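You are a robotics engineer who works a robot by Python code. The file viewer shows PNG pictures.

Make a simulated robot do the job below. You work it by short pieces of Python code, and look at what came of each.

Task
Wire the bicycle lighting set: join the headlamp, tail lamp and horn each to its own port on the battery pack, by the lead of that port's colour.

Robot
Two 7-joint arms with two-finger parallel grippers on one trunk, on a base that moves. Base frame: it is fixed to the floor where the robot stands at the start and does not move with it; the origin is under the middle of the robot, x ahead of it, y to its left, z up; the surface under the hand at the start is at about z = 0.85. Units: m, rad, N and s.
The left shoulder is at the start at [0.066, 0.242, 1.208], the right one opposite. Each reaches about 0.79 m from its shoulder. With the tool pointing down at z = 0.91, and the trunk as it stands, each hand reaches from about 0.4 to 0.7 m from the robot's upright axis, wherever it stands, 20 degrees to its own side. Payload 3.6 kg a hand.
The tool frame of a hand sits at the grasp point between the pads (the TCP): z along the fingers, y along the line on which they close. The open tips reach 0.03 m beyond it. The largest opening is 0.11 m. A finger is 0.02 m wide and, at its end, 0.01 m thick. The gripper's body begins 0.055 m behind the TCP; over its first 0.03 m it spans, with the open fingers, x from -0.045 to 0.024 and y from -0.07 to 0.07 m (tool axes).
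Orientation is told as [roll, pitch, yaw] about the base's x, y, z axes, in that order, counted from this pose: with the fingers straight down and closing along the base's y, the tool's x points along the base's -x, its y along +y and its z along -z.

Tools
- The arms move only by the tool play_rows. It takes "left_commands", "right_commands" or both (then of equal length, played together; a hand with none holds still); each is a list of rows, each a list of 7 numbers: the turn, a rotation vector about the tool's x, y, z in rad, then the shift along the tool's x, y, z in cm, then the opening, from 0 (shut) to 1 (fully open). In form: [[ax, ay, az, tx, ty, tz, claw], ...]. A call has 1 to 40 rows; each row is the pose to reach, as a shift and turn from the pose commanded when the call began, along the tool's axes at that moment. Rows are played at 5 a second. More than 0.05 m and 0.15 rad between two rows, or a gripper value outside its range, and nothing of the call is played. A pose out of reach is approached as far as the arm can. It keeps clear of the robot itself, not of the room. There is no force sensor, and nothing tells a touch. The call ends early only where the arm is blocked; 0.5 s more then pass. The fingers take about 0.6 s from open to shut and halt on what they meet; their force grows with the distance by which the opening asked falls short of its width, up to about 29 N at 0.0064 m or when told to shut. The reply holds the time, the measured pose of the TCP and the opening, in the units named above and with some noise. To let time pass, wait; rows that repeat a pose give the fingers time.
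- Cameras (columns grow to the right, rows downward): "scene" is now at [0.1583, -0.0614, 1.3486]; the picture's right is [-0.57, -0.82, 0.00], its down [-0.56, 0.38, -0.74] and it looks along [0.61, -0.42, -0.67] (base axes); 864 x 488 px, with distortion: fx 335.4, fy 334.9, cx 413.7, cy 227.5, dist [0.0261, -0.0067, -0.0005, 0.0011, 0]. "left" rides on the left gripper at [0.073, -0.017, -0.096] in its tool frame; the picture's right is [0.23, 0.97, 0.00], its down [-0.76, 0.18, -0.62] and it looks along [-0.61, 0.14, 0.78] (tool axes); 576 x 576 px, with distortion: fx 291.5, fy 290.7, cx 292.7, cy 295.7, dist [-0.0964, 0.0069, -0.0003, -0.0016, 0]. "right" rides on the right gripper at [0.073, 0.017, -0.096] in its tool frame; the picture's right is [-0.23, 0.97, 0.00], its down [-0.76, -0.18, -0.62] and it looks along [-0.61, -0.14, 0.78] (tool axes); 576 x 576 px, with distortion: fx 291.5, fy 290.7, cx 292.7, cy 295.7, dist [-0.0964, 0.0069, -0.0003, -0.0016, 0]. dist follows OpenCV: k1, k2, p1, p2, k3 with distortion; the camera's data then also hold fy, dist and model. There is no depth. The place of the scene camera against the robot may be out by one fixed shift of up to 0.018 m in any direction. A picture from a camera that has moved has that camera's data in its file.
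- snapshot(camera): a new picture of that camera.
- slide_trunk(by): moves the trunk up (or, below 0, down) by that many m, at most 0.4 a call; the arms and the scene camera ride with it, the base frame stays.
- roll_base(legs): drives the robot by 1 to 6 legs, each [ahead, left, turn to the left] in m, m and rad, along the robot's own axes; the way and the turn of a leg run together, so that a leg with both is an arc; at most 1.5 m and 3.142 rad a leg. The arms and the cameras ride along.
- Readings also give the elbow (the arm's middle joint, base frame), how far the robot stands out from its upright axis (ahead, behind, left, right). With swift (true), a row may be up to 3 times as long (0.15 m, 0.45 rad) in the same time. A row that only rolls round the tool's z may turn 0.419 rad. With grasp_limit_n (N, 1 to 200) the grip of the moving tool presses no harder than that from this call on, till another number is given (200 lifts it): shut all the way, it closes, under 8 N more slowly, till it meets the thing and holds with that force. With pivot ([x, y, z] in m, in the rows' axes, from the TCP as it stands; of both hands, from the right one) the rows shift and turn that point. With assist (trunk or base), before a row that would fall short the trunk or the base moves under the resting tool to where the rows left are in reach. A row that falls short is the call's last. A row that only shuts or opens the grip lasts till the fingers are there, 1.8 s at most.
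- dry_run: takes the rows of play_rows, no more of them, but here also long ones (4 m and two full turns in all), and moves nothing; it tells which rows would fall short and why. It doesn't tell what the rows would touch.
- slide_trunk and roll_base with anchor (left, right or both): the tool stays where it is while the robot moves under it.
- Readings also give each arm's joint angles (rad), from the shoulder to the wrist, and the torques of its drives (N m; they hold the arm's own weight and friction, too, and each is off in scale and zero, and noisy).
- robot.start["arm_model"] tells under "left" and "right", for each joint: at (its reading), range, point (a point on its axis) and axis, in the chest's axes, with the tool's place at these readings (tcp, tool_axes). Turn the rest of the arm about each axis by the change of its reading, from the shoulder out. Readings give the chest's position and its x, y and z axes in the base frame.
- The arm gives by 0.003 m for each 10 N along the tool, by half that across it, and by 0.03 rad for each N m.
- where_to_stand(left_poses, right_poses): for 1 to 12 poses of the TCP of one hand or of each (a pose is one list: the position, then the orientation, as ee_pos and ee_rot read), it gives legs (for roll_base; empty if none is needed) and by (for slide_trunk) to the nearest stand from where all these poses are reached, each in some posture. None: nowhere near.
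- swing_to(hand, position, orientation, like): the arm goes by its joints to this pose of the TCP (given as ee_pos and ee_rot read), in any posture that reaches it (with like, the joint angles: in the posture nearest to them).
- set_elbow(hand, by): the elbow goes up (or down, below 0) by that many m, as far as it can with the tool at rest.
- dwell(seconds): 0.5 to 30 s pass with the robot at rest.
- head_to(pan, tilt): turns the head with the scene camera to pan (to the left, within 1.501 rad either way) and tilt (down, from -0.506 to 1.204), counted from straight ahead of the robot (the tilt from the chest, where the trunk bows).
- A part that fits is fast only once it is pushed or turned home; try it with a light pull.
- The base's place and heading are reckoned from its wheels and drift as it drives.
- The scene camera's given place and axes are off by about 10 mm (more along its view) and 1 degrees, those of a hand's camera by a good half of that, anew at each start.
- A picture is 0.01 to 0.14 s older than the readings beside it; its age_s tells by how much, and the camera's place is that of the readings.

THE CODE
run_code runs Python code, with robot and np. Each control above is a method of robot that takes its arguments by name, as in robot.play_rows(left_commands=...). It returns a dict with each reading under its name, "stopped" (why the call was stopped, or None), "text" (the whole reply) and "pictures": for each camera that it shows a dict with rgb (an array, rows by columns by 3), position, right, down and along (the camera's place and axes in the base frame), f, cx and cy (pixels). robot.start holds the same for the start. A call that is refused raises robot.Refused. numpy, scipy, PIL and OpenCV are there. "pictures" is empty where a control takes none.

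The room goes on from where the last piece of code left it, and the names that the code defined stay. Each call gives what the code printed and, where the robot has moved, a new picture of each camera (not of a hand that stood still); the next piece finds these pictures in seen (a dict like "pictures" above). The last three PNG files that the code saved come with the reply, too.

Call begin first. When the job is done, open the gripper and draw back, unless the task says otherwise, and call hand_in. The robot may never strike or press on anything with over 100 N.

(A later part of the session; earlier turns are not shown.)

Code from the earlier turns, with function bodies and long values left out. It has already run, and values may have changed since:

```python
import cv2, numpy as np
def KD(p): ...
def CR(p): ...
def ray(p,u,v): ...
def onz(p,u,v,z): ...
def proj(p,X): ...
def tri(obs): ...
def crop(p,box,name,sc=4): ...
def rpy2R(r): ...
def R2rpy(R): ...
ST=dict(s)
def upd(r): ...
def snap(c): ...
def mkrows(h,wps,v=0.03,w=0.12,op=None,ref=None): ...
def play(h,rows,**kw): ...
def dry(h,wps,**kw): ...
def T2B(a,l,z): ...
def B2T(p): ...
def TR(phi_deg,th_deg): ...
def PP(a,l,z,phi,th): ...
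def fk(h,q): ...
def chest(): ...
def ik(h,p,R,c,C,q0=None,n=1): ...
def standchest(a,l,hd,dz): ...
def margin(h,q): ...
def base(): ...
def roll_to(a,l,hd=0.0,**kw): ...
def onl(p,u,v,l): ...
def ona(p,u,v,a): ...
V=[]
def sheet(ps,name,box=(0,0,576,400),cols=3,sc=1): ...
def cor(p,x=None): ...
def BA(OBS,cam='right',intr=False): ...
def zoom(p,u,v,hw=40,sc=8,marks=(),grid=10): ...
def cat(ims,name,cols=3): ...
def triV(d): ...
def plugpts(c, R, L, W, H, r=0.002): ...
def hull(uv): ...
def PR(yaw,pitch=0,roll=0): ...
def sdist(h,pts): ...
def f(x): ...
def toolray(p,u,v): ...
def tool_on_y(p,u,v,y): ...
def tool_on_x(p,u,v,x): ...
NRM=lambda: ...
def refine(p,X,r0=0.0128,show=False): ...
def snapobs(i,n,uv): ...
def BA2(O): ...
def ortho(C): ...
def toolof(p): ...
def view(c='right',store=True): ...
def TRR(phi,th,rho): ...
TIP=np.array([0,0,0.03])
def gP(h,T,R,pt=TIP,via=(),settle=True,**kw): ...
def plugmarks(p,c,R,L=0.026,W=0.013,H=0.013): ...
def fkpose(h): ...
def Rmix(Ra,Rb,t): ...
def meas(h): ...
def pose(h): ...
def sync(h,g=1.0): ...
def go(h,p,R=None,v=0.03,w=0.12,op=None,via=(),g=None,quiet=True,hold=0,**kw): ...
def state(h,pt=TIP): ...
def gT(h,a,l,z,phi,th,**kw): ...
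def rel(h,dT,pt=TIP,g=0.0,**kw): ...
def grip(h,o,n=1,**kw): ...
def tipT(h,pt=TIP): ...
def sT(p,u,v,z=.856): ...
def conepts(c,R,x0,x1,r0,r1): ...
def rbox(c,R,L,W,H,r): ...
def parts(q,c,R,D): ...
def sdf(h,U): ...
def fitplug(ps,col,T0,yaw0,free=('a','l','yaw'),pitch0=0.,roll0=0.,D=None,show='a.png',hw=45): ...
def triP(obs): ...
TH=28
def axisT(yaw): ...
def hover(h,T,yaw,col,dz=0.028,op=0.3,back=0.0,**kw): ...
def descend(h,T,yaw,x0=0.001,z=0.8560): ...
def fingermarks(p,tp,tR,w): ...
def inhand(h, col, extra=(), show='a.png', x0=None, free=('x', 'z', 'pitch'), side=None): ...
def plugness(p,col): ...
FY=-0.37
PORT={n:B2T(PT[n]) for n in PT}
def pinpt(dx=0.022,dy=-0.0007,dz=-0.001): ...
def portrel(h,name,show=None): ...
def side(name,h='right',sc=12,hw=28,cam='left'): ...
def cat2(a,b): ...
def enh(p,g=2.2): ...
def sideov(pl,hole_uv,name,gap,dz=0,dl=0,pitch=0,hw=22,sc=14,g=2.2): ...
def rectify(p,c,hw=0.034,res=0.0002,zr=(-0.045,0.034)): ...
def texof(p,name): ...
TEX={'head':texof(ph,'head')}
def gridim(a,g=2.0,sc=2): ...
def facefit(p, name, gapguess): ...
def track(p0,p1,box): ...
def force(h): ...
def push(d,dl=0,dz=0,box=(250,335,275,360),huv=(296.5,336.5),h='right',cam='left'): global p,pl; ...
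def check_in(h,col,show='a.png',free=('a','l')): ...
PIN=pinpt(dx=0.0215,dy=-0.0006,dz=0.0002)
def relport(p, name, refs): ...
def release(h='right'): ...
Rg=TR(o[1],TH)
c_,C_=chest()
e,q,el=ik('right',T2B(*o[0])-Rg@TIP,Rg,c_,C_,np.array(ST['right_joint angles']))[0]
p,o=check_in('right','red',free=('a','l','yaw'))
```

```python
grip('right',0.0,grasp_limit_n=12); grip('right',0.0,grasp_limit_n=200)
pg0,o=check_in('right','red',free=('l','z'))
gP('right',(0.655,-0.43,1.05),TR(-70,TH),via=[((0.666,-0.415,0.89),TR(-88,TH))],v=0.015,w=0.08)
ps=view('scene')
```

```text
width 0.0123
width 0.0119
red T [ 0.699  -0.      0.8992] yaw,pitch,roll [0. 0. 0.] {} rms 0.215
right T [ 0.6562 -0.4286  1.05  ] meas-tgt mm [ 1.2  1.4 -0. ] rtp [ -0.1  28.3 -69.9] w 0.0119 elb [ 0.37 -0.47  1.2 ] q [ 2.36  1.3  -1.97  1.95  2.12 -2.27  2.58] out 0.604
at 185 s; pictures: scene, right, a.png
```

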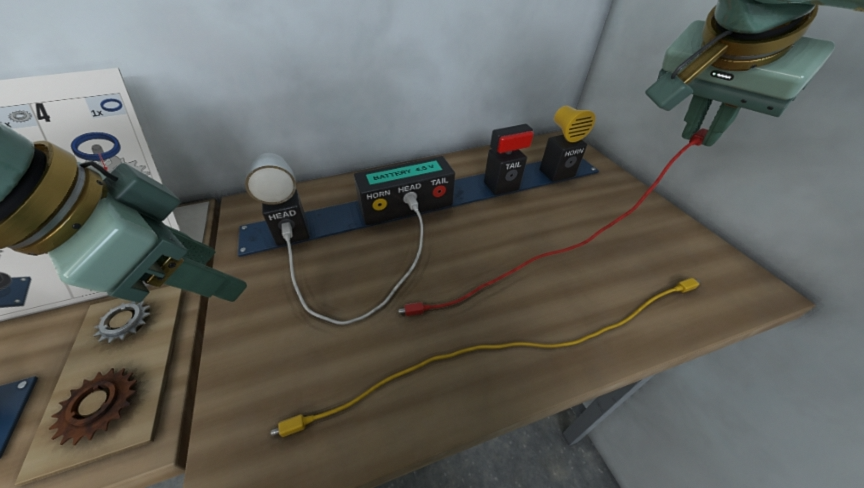

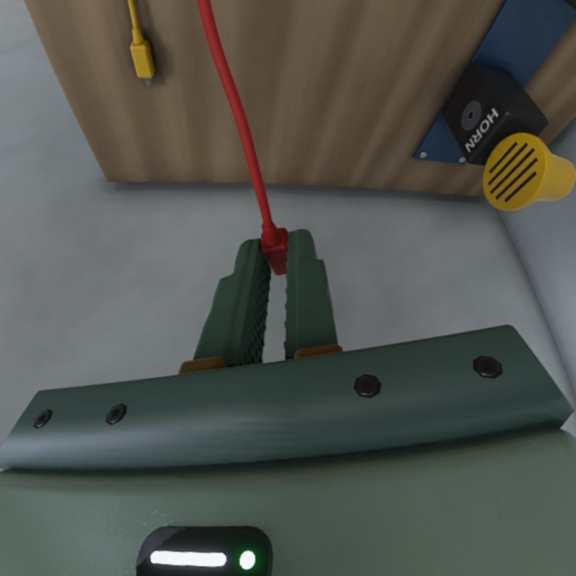

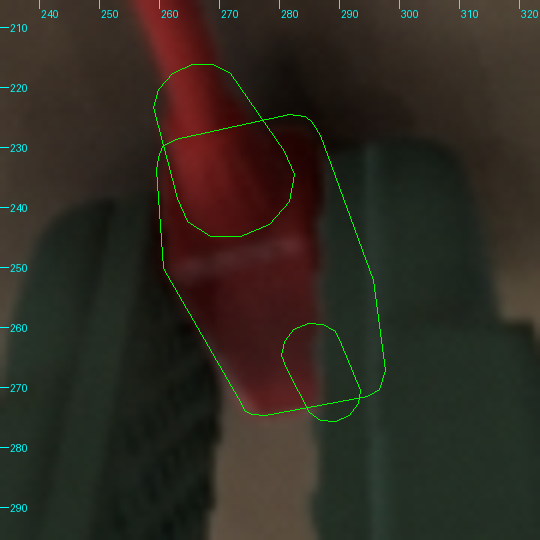

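```python
gP('right',(0.66,-0.44,1.075),TR(-45,TH),v=0.015,w=0.08)
gP('right',(0.775,-0.39,0.99),TR(-10,TH),v=0.015,w=0.08)
gP('right',PORT['tail']+[-0.024,0,0.058],TR(FY,TH),pt=PIN,v=0.012,w=0.08,hold=2)
c1,z1=portrel('right','tail');z1.save('b.png')
ps=view('scene')
Rl=TR(-74,35)
dry('left',[(T2B(0.72,-0.05,1.02),Rl),(T2B(0.765,-0.15,0.935),Rl)])
```

```text
right T [ 0.6604 -0.4411  1.0764] meas-tgt mm [ 0.4 -1.1  1.4] rtp [ -0.1  27.9 -45.1] w 0.0119 elb [ 0.34 -0.49  1.18] q [ 2.35  1.43 -1.82  1.97  2.04 -2.12  1.96] out 0.612
right T [ 0.7745 -0.3914  0.9916] meas-tgt mm [-0.5 -1.4  1.6] rtp [  0.1  27.9 -10.1] w 0.0119 elb [ 0.4  -0.46  1.18] q [ 2.02  1.24 -1.81  1.69  1.77 -1.4   1.06] out 0.593
right T [ 0.8173 -0.3057  0.959 ] meas-tgt mm [ 0.7 -0.3  1. ] rtp [ 0.  28.  -0.4] w 0.0119 elb [ 0.44 -0.44  1.18] q [ 1.96  1.09 -1.84  1.74  1.69 -1.27  1.07] out 0.576
port seen [ 0.8405 -0.3063  0.8996] rad 0.0124 inl 0.71 in cmd frame [ 0.8407 -0.3059  0.8999] uv [286.6 215.9]
every row is in reach
at 192 s; pictures: scene, right, b.png
```

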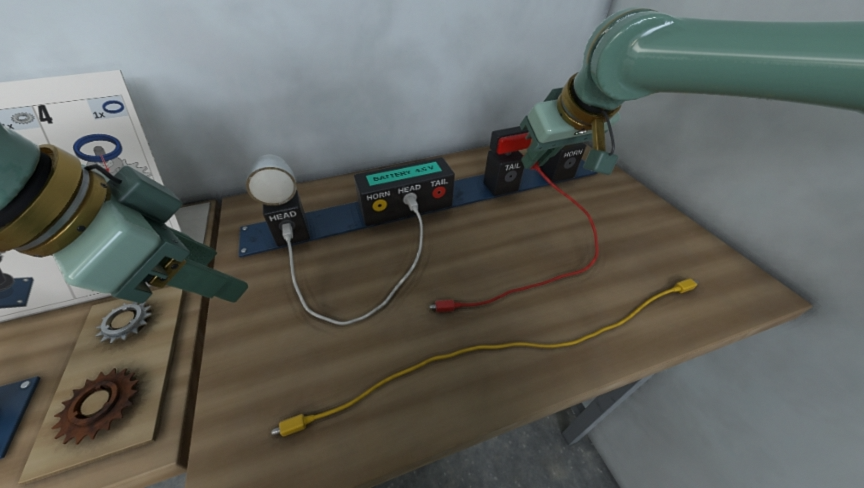

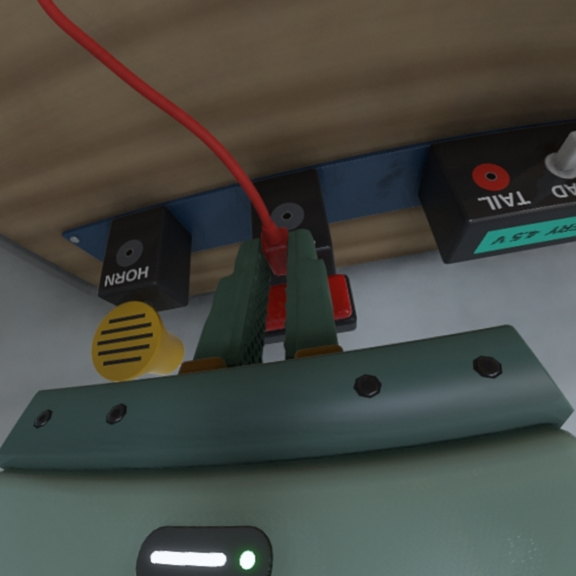

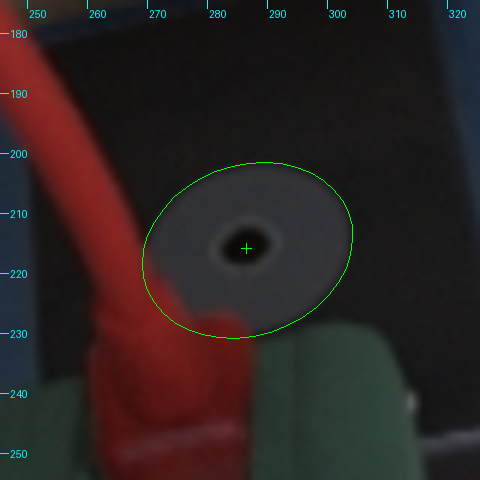

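```python
TEX['tail']=texof(V[7],'tail')
tg=np.array([0.8407,-0.3058,0.8997])
gP('right',tg+[-0.0045,0,0],TR(FY,TH),pt=PIN,via=[(tg+[-0.018,0,0],TR(FY,TH))],v=0.008,g=0.0,hold=2)
gT('left',0.768,-0.155,0.93,-74,35,op=0.5,v=0.02,via=[((0.72,0.0,1.02),TR(-74,35)),((0.75,-0.13,0.99),TR(-74,35))])
pl,c,im=side('tail');im.save('a.png')
p=view();relport(p,'tail',('red','horn'))
cat([gridim(TEX['tail']),gridim(facefit(p,'tail',0.0045))],'b.png')
```

```text
tex tail [ 0.8405 -0.3065  0.9005] 0.01250395035278113 1.0
right T [ 0.8353 -0.3058  0.8985] meas-tgt mm [-0.9 -0.  -1.2] rtp [ 0.1 28.  -0.3] w 0.0119 elb [ 0.46 -0.44  1.16] q [ 1.85  1.02 -1.9   1.63  1.58 -1.09  1.03] out 0.565
left T [ 0.7689 -0.1542  0.9288] meas-tgt mm [ 0.9  0.8 -1.2] rtp [ -0.   34.8 -73.8] w 0.0552 elb [0.57 0.19 1.12] q [ 1.64 -0.29 -1.64  0.75  1.98 -1.03 -0.03] out 0.566
side: ring [ 0.8406 -0.3014  0.9003] inl 0.42 hole uv [294.1 326.7] map uv [292.2 327. ] px/mm 1.02
  red shift mm [ 0.    0.74 -1.05] rad 12.65 inl 1.00 hole-pin mm [5.72 1.59 0.47]
  horn shift mm [-0.01 -1.03 -0.53] rad 12.47 inl 1.00 hole-pin mm [ 5.7  -0.18  1.  ]
at 199 s; pictures: scene, right, left, a.png, b.png
```

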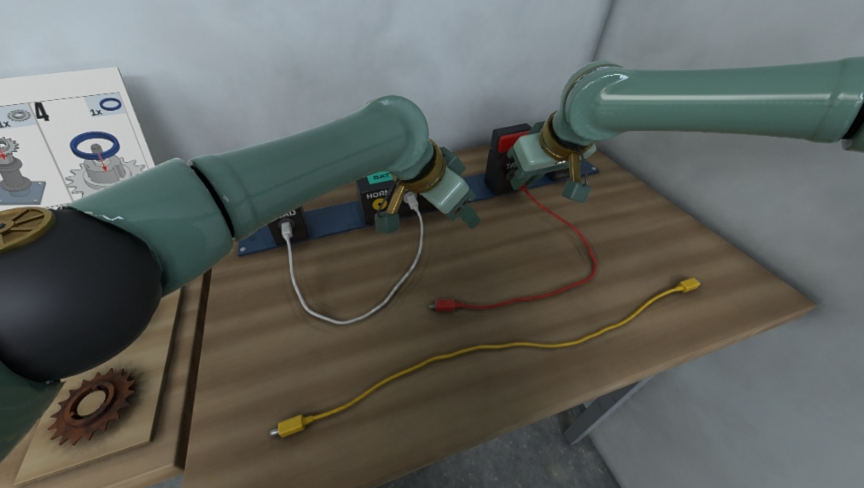

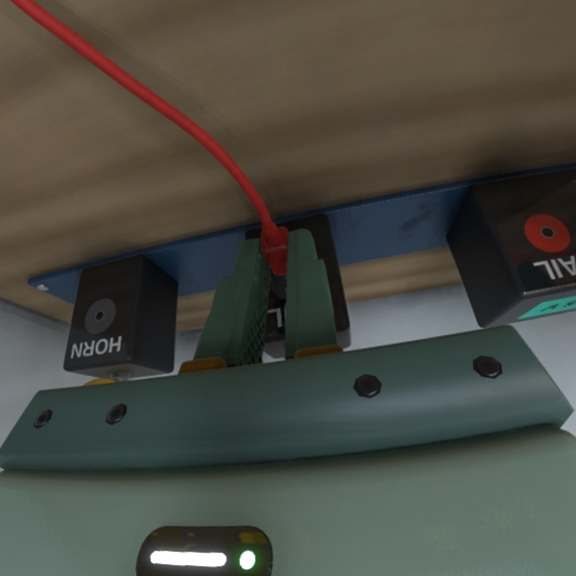

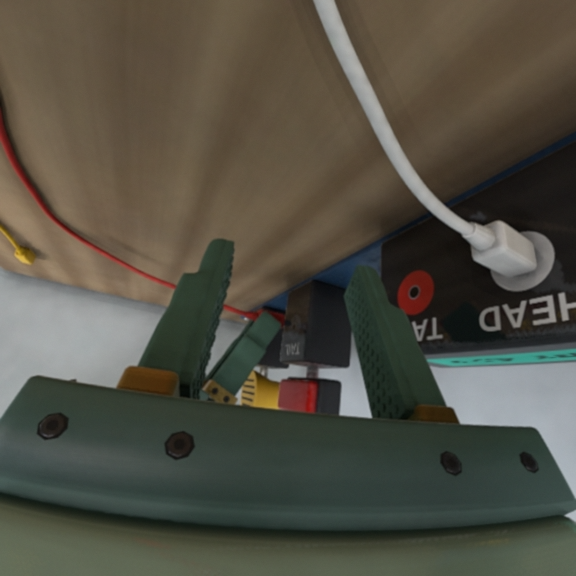

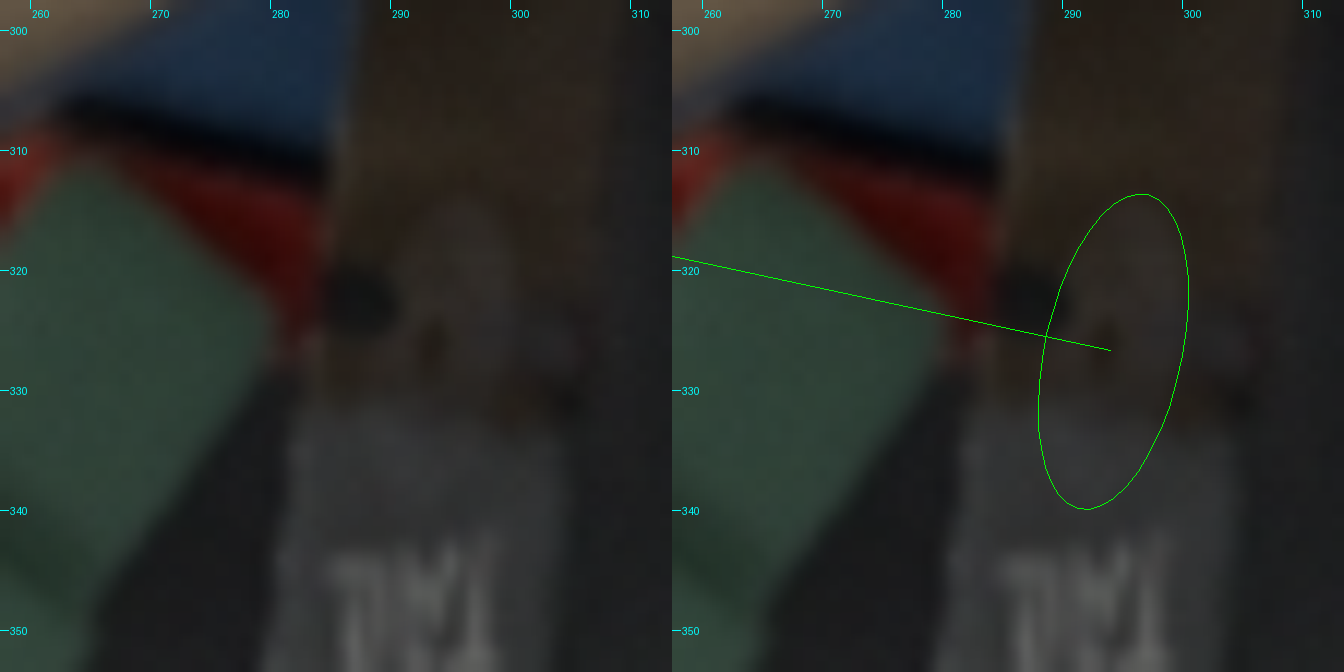

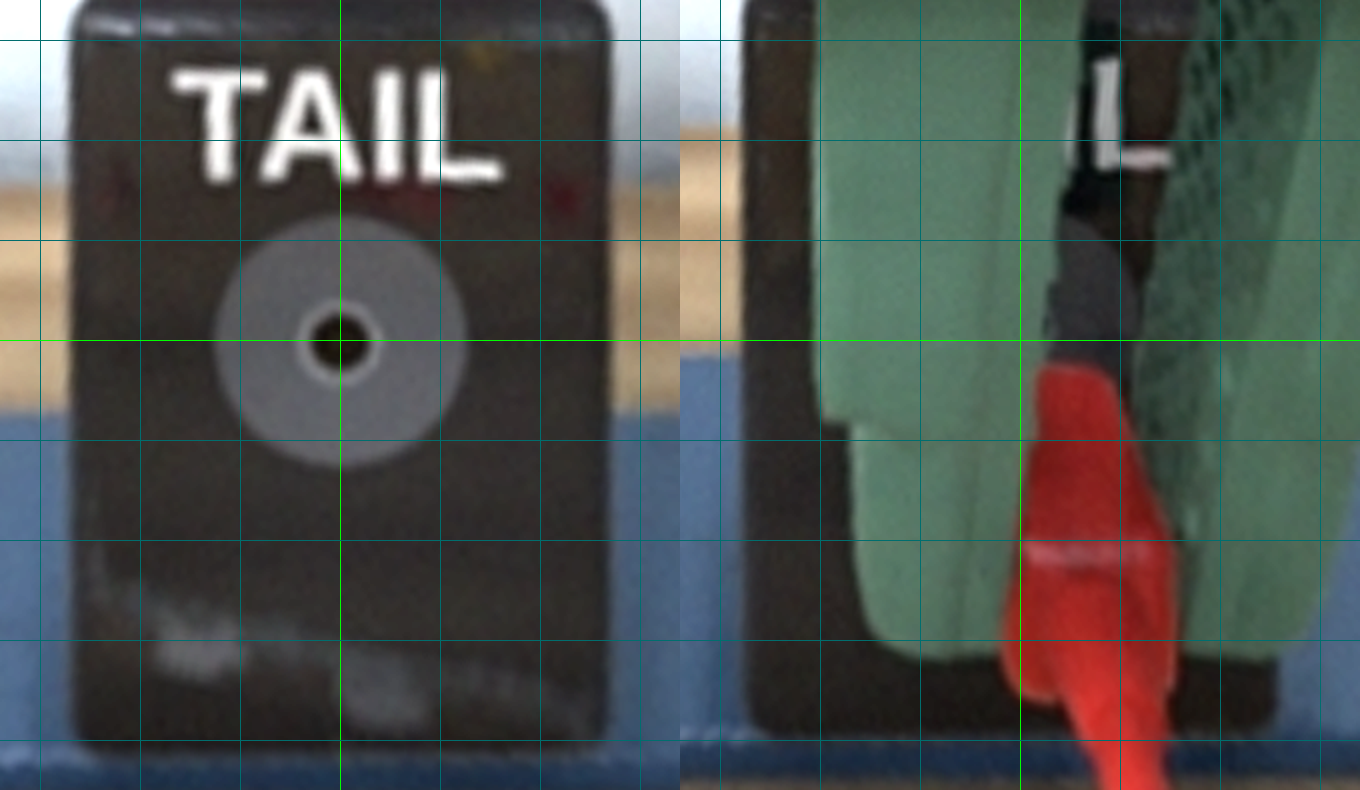

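```python
H=(293.3,326.5)
cat([zoom(enh(pl,3),H[0]-14,H[1]-3,22,14),sideov(pl,H,'tail',0.0035,g=3),sideov(pl,H,'tail',0.003,dz=-0.0025,dl=-0.0008,g=3)],'a.png')
```

```text
at 199 s; pictures: a.png
```

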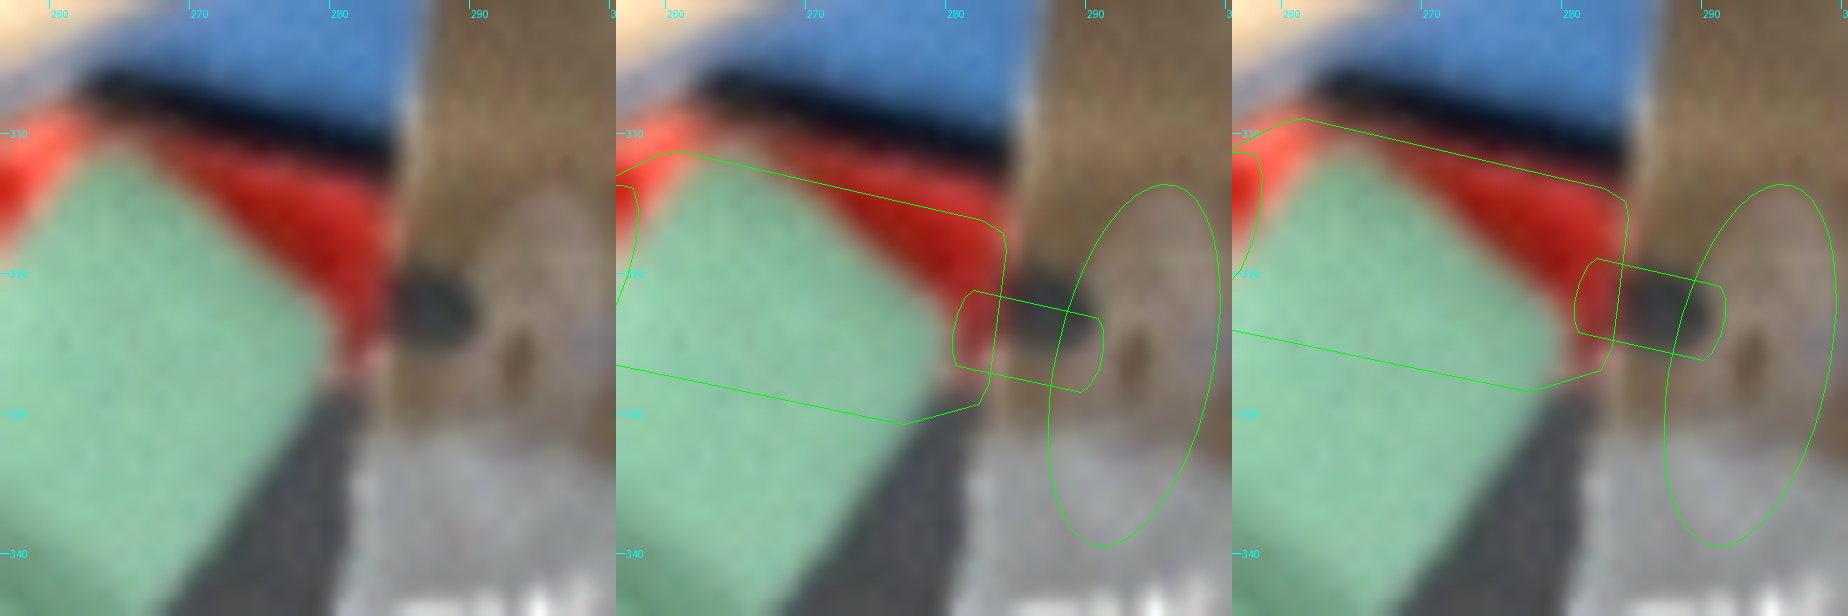

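```python
PIN=pinpt(dx=0.023,dy=-0.0006,dz=-0.0007)
rel('right',(0.0,0.0005,0.0021),pt=PIN,v=0.002,hold=2)
pl=view('left');p=view();relport(p,'tail',('red','horn'))
cat([zoom(enh(pl,3),H[0]-14,H[1]-3,22,14),sideov(pl,H,'tail',0.003,g=3)],'a.png')
cat([gridim(TEX['tail']),gridim(facefit(p,'tail',0.003))],'b.png')
```

```text
right T [ 0.8361 -0.3051  0.9008] meas-tgt mm [-1.6  0.2 -0.1] rtp [ 0.1 28.  -0.3] w 0.0119 elb [ 0.46 -0.44  1.16] q [ 1.87  1.03 -1.9   1.64  1.59 -1.11  1.03] out 0.566
  red shift mm [ 0.02  2.92 -1.42] rad 12.69 inl 1.00 hole-pin mm [ 4.85  2.45 -1.8 ]
  horn shift mm [ 0.    0.24 -0.77] rad 12.54 inl 1.00 hole-pin mm [ 4.83 -0.23 -1.16]
at 200 s; pictures: scene, a.png, b.png
```

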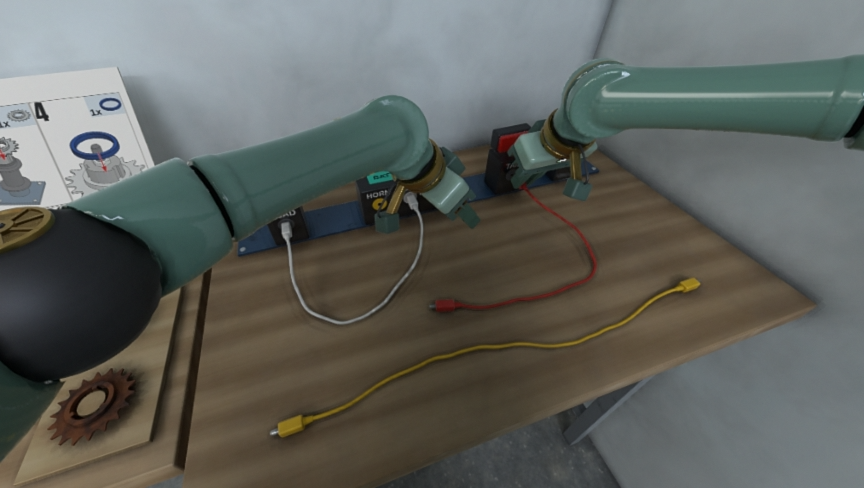

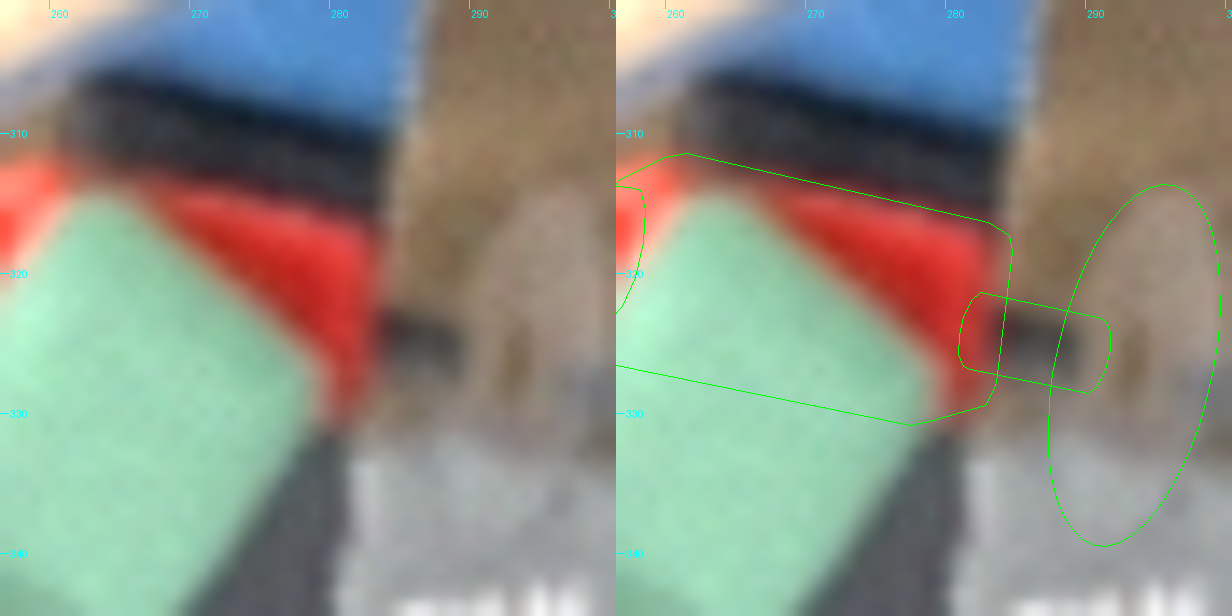

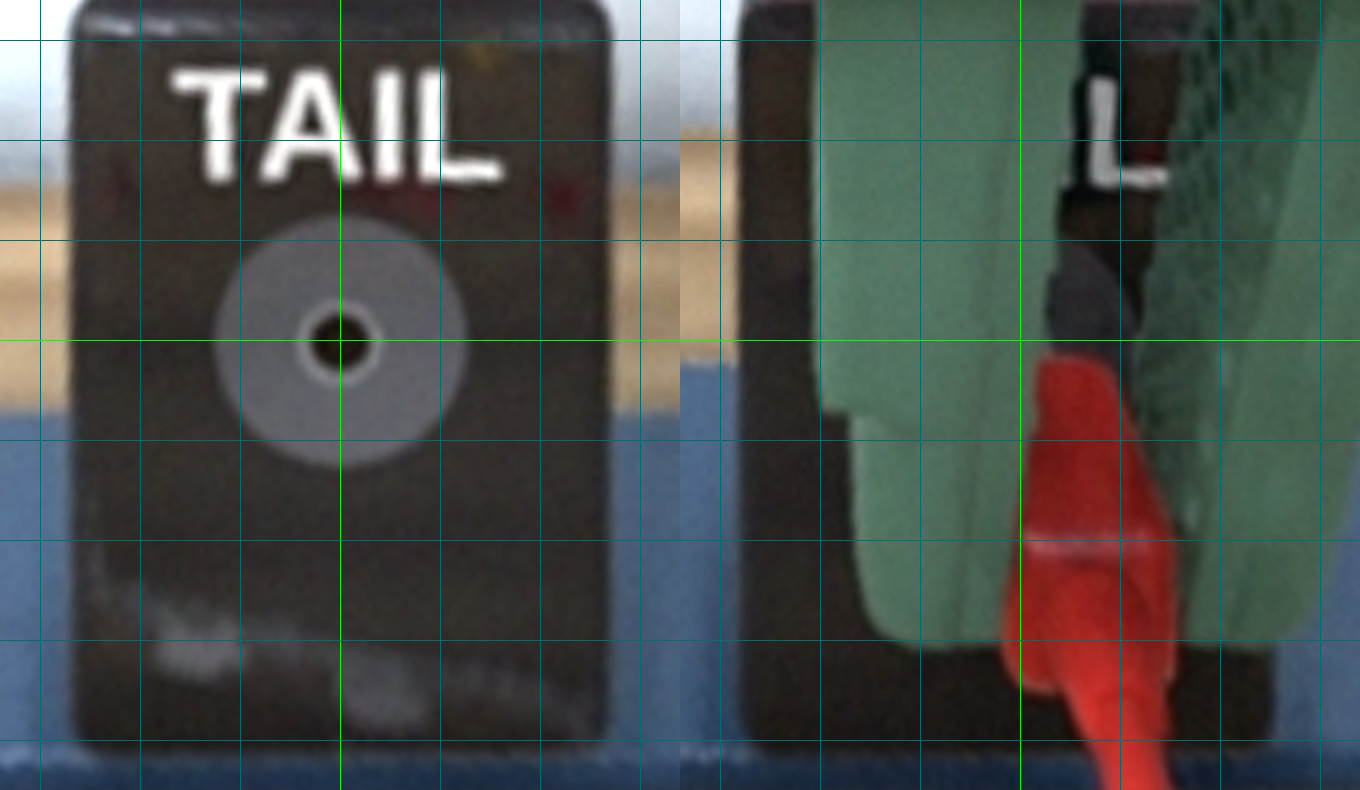

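```python
rel('right',(0.0015,0.0009,0.0),pt=PIN,v=0.002,hold=2)
pl=view('left');p=view();relport(p,'tail',('red','horn'))
cat([zoom(enh(pl,3),H[0]-14,H[1]-3,22,14),sideov(pl,H,'tail',0.002,g=3)],'a.png')
cat([gridim(TEX['tail']),gridim(facefit(p,'tail',0.002))],'b.png')
```

```text
right T [ 0.839  -0.3047  0.9009] meas-tgt mm [-0.2 -0.3  0. ] rtp [ 0.1 28.1 -0.3] w 0.0119 elb [ 0.46 -0.43  1.16] q [ 1.86  1.02 -1.89  1.63  1.59 -1.11  1.03] out 0.565
  red shift mm [ 0.    0.47 -1.23] rad 12.58 inl 1.00 hole-pin mm [ 1.77  0.02 -1.85]
  horn shift mm [-0.   -0.59 -0.34] rad 12.48 inl 1.00 hole-pin mm [ 1.77 -1.04 -0.97]
at 200 s; pictures: scene, a.png, b.png
```

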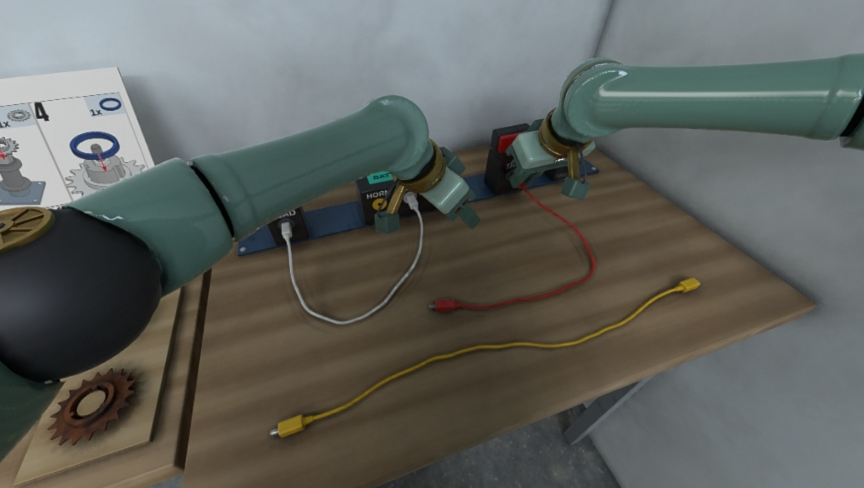

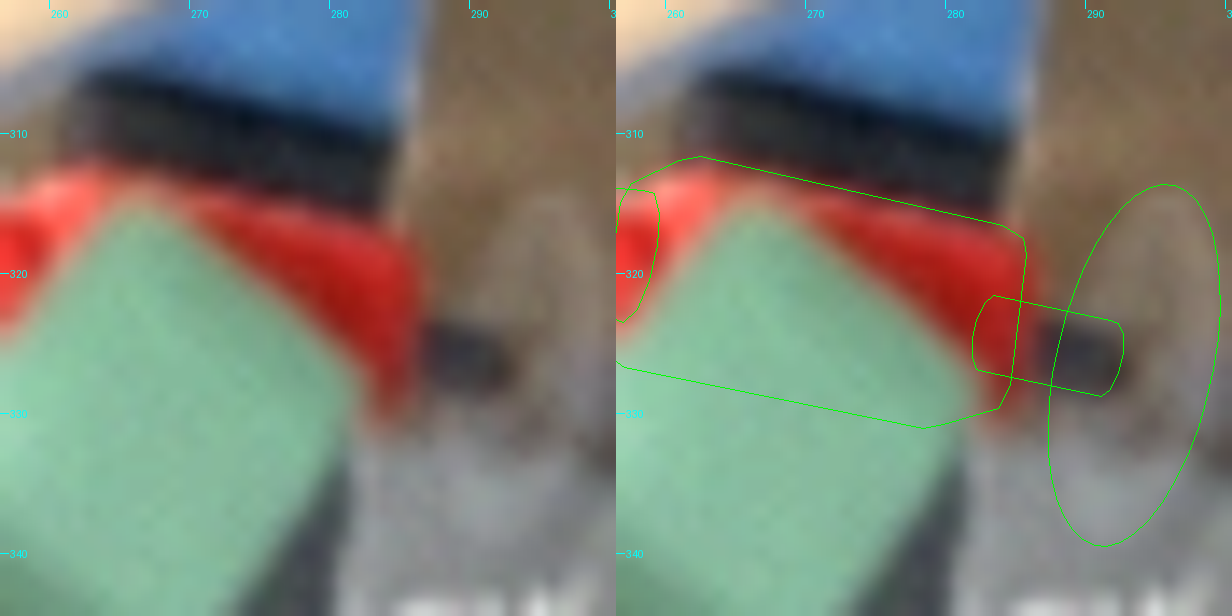

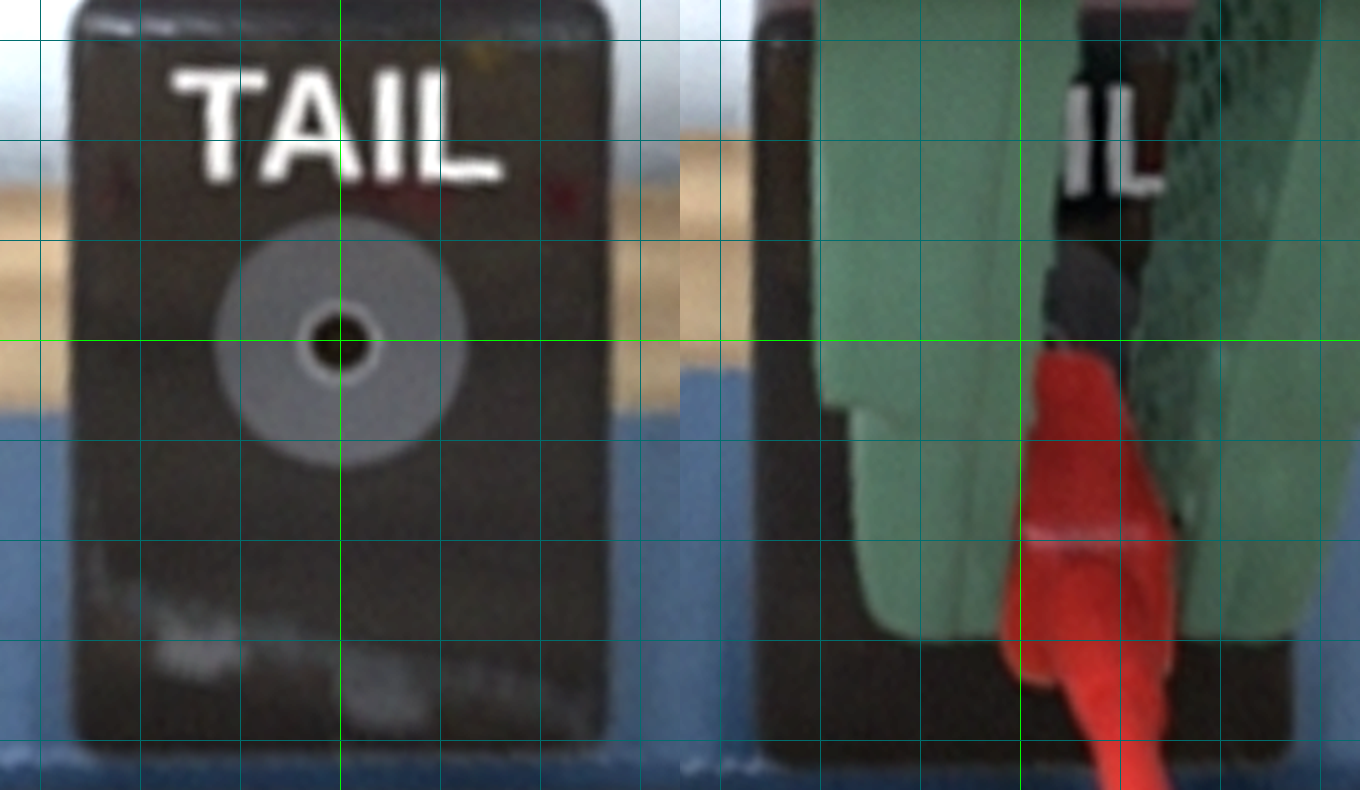

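```python
pl0=pl;pr0=p;J,t0_=force('right');ims=[]
kw=dict(box=(248,324,273,348),huv=H)
push(0.003,dz=-0.0003,dl=-0.0001,**kw);push(0.003,**kw);push(0.0025,**kw)
cat(ims,'a.png')
```

```text
right T [ 0.8416 -0.305   0.9001] meas-tgt mm [-0.6 -0.5 -0.5] rtp [ 0.1 27.8 -0.5] w 0.0119 elb [ 0.47 -0.43  1.16] q [ 1.86  1.01 -1.89  1.61  1.6  -1.11  1.02] out 0.563
   finger shift px (array([ 2.8, -0.4]), 0.97) plug in hand px (array([0., 0.]), 0.99) F est [2.1 1.7 1.3]
right T [ 0.8431 -0.3053  0.899 ] meas-tgt mm [-2.1 -0.8 -1.6] rtp [ 0.1 27.6 -0.4] w 0.0119 elb [ 0.47 -0.43  1.16] q [ 1.86  1.01 -1.89  1.6   1.61 -1.11  1.01] out 0.562
   finger shift px (array([4.6, 0.2]), 0.97) plug in hand px (array([0., 0.]), 0.99) F est [5.5 1.4 2.5]
right T [ 0.8442 -0.3053  0.8995] meas-tgt mm [-3.5 -0.8 -1.1] rtp [ 0.2 27.6 -0.4] w 0.0119 elb [ 0.47 -0.43  1.16] q [ 1.86  1.   -1.89  1.59  1.62 -1.11  1.  ] out 0.561
   finger shift px (array([6.4, 0.2]), 0.95) plug in hand px (array([0., 0.]), 0.99) F est [10.1  0.9  0.2]
at 204 s; pictures: scene, right, a.png
```

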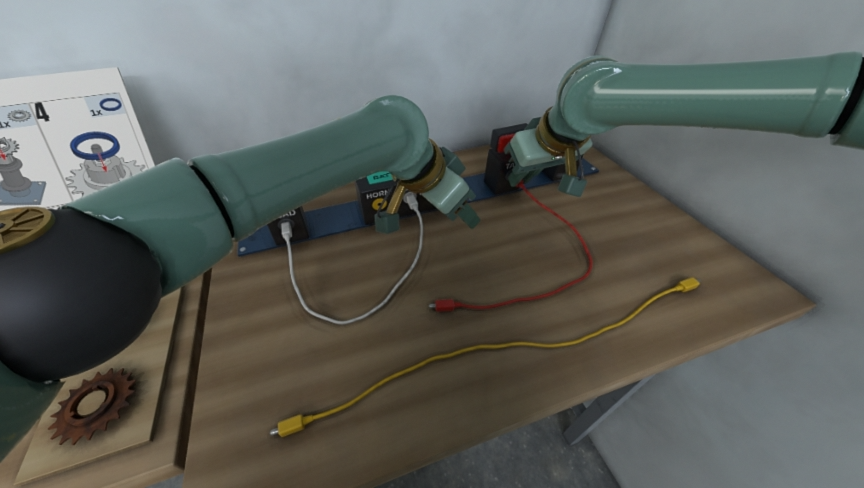

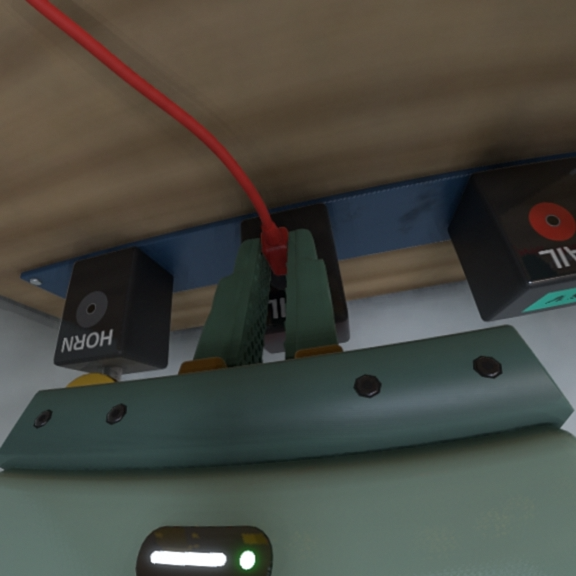

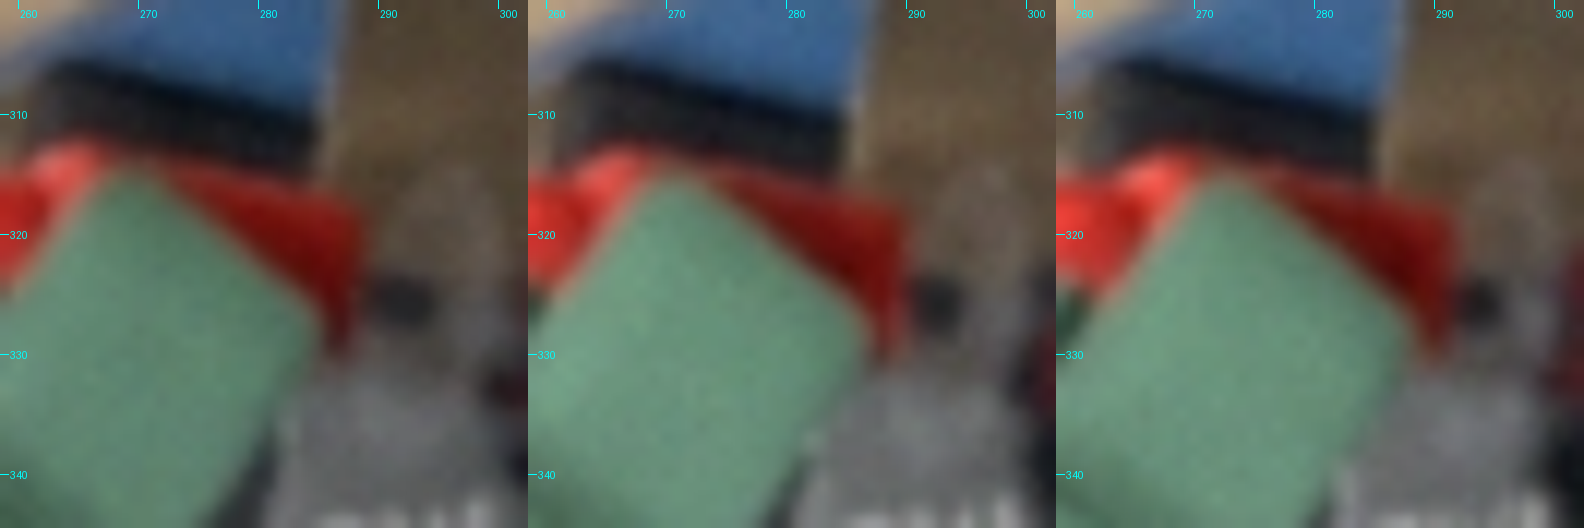

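```python
ims=[]
push(0.003,**kw);push(0.0025,**kw);push(0.002,**kw);push(0.0015,**kw)
cat(ims,'c.png',4)
```

```text
right T [ 0.8472 -0.3052  0.8997] meas-tgt mm [-3.5 -0.6 -0.9] rtp [ 0.  27.4 -0.4] w 0.0119 elb [ 0.47 -0.43  1.16] q [ 1.86  0.99 -1.89  1.57  1.62 -1.12  1.  ] out 0.559
   finger shift px (array([9.6, 1. ]), 0.91) plug in hand px (array([0., 0.]), 0.98) F est [11.1  2.1  0.8]
right T [ 0.8493 -0.3048  0.9001] meas-tgt mm [-3.9 -0.2 -0.5] rtp [ 0.1 27.5 -0.3] w 0.0119 elb [ 0.47 -0.42  1.16] q [ 1.85  0.99 -1.88  1.57  1.63 -1.11  0.99] out 0.558
   finger shift px (array([11. ,  1.2]), 0.81) plug in hand px (array([0., 0.]), 0.99) F est [9.4 0.7 1.4]
right T [ 0.8497 -0.3049  0.9007] meas-tgt mm [-5.5 -0.3  0.1] rtp [-0.  27.4 -0.4] w 0.0119 elb [ 0.47 -0.43  1.16] q [ 1.85  0.98 -1.88  1.56  1.63 -1.11  0.99] out 0.557
   finger shift px (array([13. ,  0.8]), 0.82) plug in hand px (array([0., 0.]), 0.98) F est [10.6  1.6  1.4]
right T [ 0.8505 -0.3051  0.9007] meas-tgt mm [-6.2 -0.5  0.1] rtp [ 0.  27.2 -0.4] w 0.0119 elb [ 0.47 -0.43  1.16] q [ 1.85  0.98 -1.88  1.55  1.64 -1.12  0.98] out 0.556
   finger shift px (array([13.8,  0.8]), 0.79) plug in hand px (array([0., 0.]), 0.98) F est [16.2  1.4  1.8]
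at 209 s; pictures: scene, right
```

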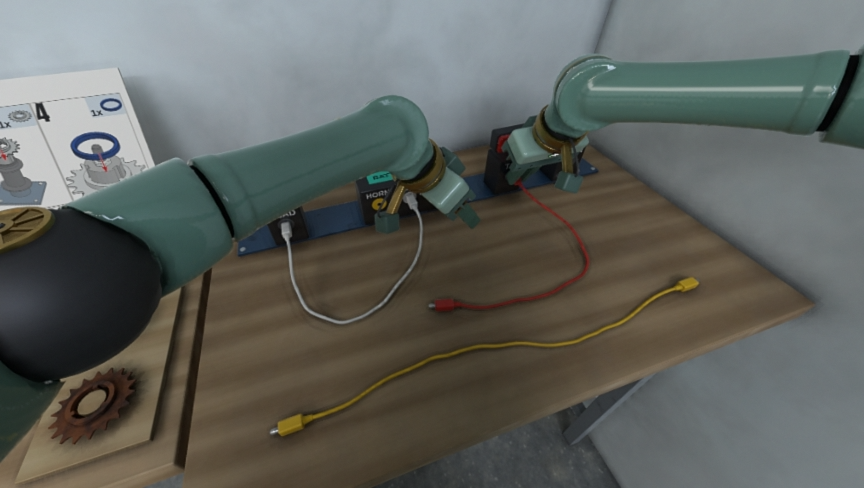

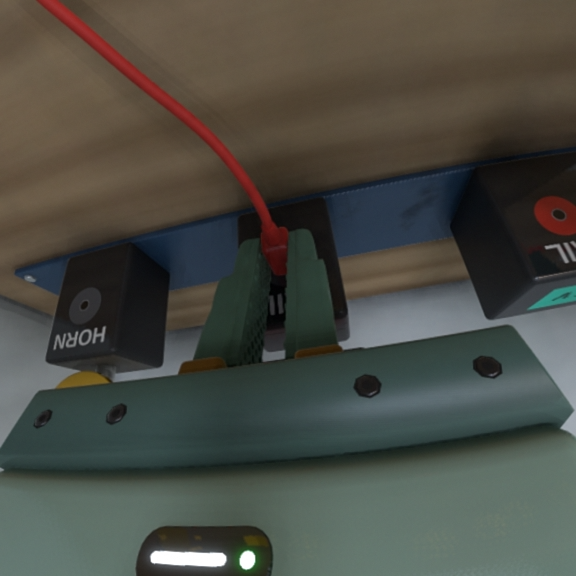

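```python
push(0.001,**kw);push(-0.0065,**kw);push(-0.002,**kw);push(0.0025,**kw)
release()
pl=view('left')
cat([zoom(enh(pl,2),H[0]-14,H[1]-3,26,10),sideov(pl,H,'tail',-0.009,hw=26,sc=10,g=2)],'a.png')
gT('left',0.66,0.18,1.05,-60,25,op=0.5,v=0.025,via=[((0.75,-0.13,1.0),TR(-74,35))])
gP('right',(0.67,-0.14,0.96),TR(60,20),op=0.3,via=[((0.75,-0.28,0.99),TR(15,25))])
p=view();ps=view('scene')
```

```text
right T [ 0.8499 -0.3049  0.9   ] meas-tgt mm [-7.8 -0.3 -0.6] rtp [ 0.  27.1 -0.4] w 0.0119 elb [ 0.47 -0.43  1.16] q [ 1.85  0.98 -1.88  1.55  1.64 -1.12  0.98] out 0.556
   finger shift px (array([14. ,  0.6]), 0.76) plug in hand px (array([0., 0.]), 0.98) F est [19.4  0.8  1.8]
right T [ 0.8502 -0.3048  0.9004] meas-tgt mm [-1.  -0.2 -0.2] rtp [-0.  27.9 -0.4] w 0.0119 elb [ 0.47 -0.43  1.16] q [ 1.85  0.99 -1.88  1.57  1.61 -1.11  1.  ] out 0.559
   finger shift px (array([11.6,  1.2]), 0.8) plug in hand px (array([0., 0.]), 0.98) F est [4.4 2.1 0.6]
right T [ 0.8509 -0.3059  0.9008] meas-tgt mm [ 1.7 -1.4  0.2] rtp [-0.  28.2 -0.4] w 0.0119 elb [ 0.47 -0.43  1.16] q [ 1.85  1.   -1.88  1.58  1.6  -1.1   1.  ] out 0.559
   finger shift px (array([10.8,  1.6]), 0.81) plug in hand px (array([0., 0.]), 0.99) F est [-2.1  1.4  1. ]
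right T [ 0.8508 -0.3047  0.9004] meas-tgt mm [-0.9 -0.1 -0.2] rtp [ 0.  27.8 -0.3] w 0.0119 elb [ 0.47 -0.43  1.16] q [ 1.85  0.99 -1.88  1.57  1.62 -1.11  1.  ] out 0.558
   finger shift px (array([12.6,  1.2]), 0.8) plug in hand px (array([0., 0.]), 0.99) F est [2.5 2.1 2.4]
width 0.0312
right T [ 0.7972 -0.3035  0.9546] meas-tgt mm [-1.5  0.3 -1.7] rtp [ 0.1 27.7 -0.4] w 0.0312 elb [ 0.44 -0.45  1.18] q [ 1.97  1.08 -1.87  1.73  1.69 -1.26  1.07] out 0.575
left T [0.6598 0.18   1.0496] meas-tgt mm [-0.2  0.  -0.4] rtp [ -0.1  25.3 -59.9] w 0.0552 elb [0.5  0.52 1.24] q [ 2.14  0.84 -1.8   2.11  2.09 -1.25  0.57] out 0.574
right T [ 0.6707 -0.1379  0.9593] meas-tgt mm [ 0.7  2.1 -0.7] rtp [-0.1 19.9 59.9] w 0.0333 elb [ 0.46 -0.43  1.19] q [ 1.98  1.02 -1.81  2.07  2.04 -1.34  0.35] out 0.561
at 223 s; pictures: scene, right, left, a.png
```

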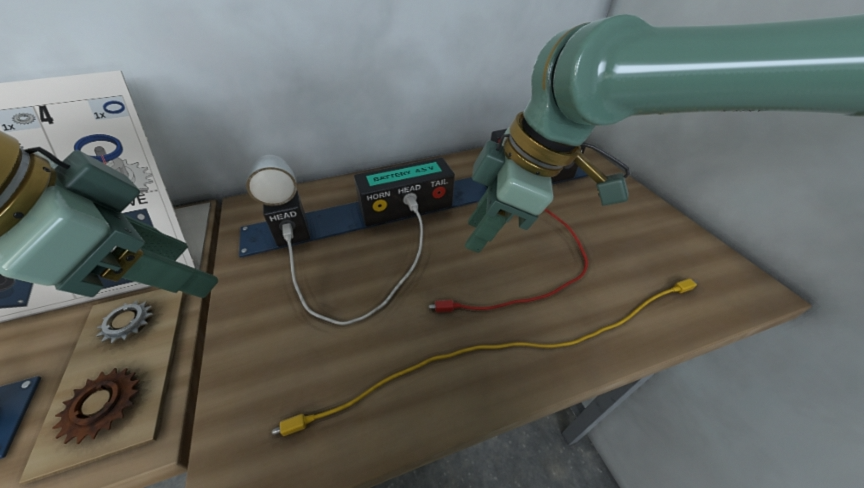

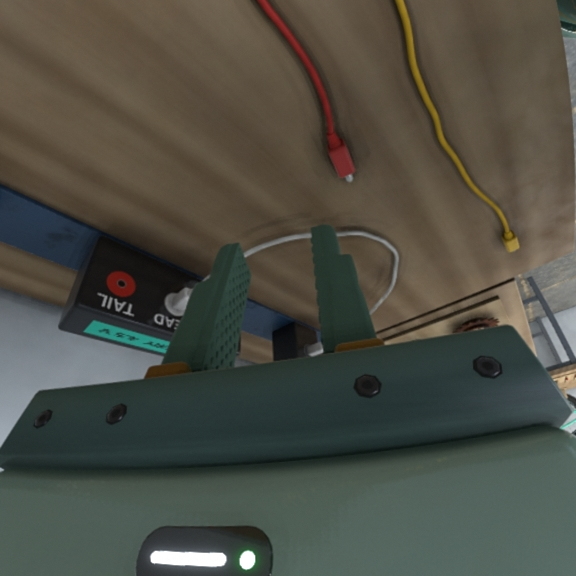

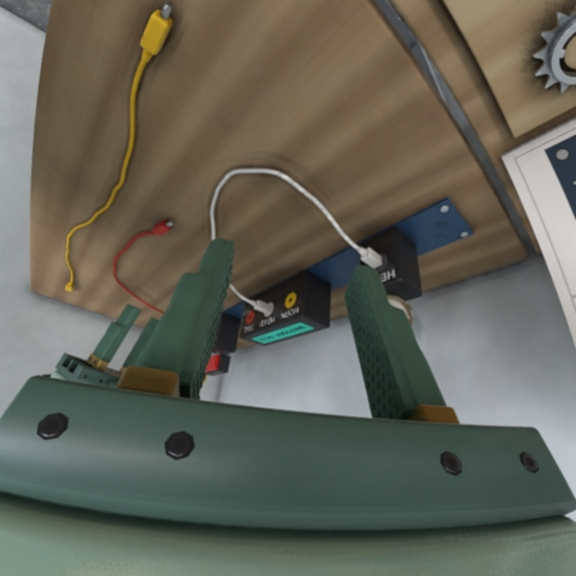

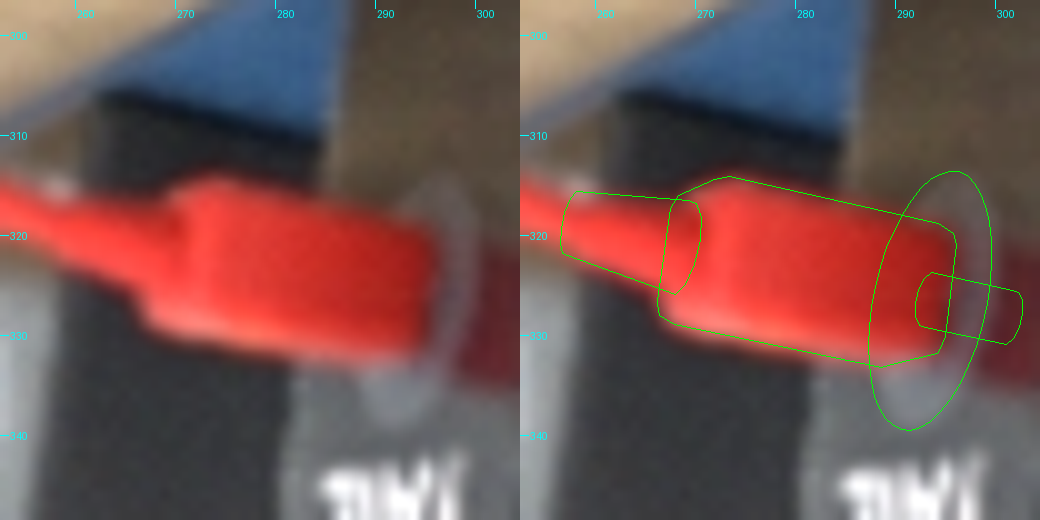

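```python
pa=p
o=fitplug([p],'red',B2T(onz(cor(p),341,160,.8565)),80,show='b.png')
Tp,yp,Tc=hover('right',o[0],o[1],'red',v=0.02,w=0.09)
pb=V[-1];pl=view('left')
o2=fitplug([pa,pb],'red',Tp,yp,free=('a','l','z','yaw','pitch','roll'),show='c.png')
```

```text
red T [ 0.6445 -0.0924  0.8565] yaw,pitch,roll [73.6  0.   0. ] {} rms 0.192
right T [ 0.644  -0.0933  0.886 ] meas-tgt mm [-0.5 -0.9  1.5] rtp [-0.3 28.  73.8] w 0.0333 elb [ 0.47 -0.43  1.14] q [ 1.71  1.01 -1.78  2.12  1.81 -1.04  0.06] out 0.559
red T [ 0.643  -0.0937  0.8565] yaw,pitch,roll [72.4  0.   0. ] {} rms 0.277
  in cmd frame [ 0.6437 -0.0934  0.8569] dz of picture pose vs cmd -0.0004
red T [ 0.6467 -0.0866  0.8481] yaw,pitch,roll [73.2  3.8 -4.4] {} rms 0.155
at 224 s; pictures: scene, right, b.png, a.png, c.png
```

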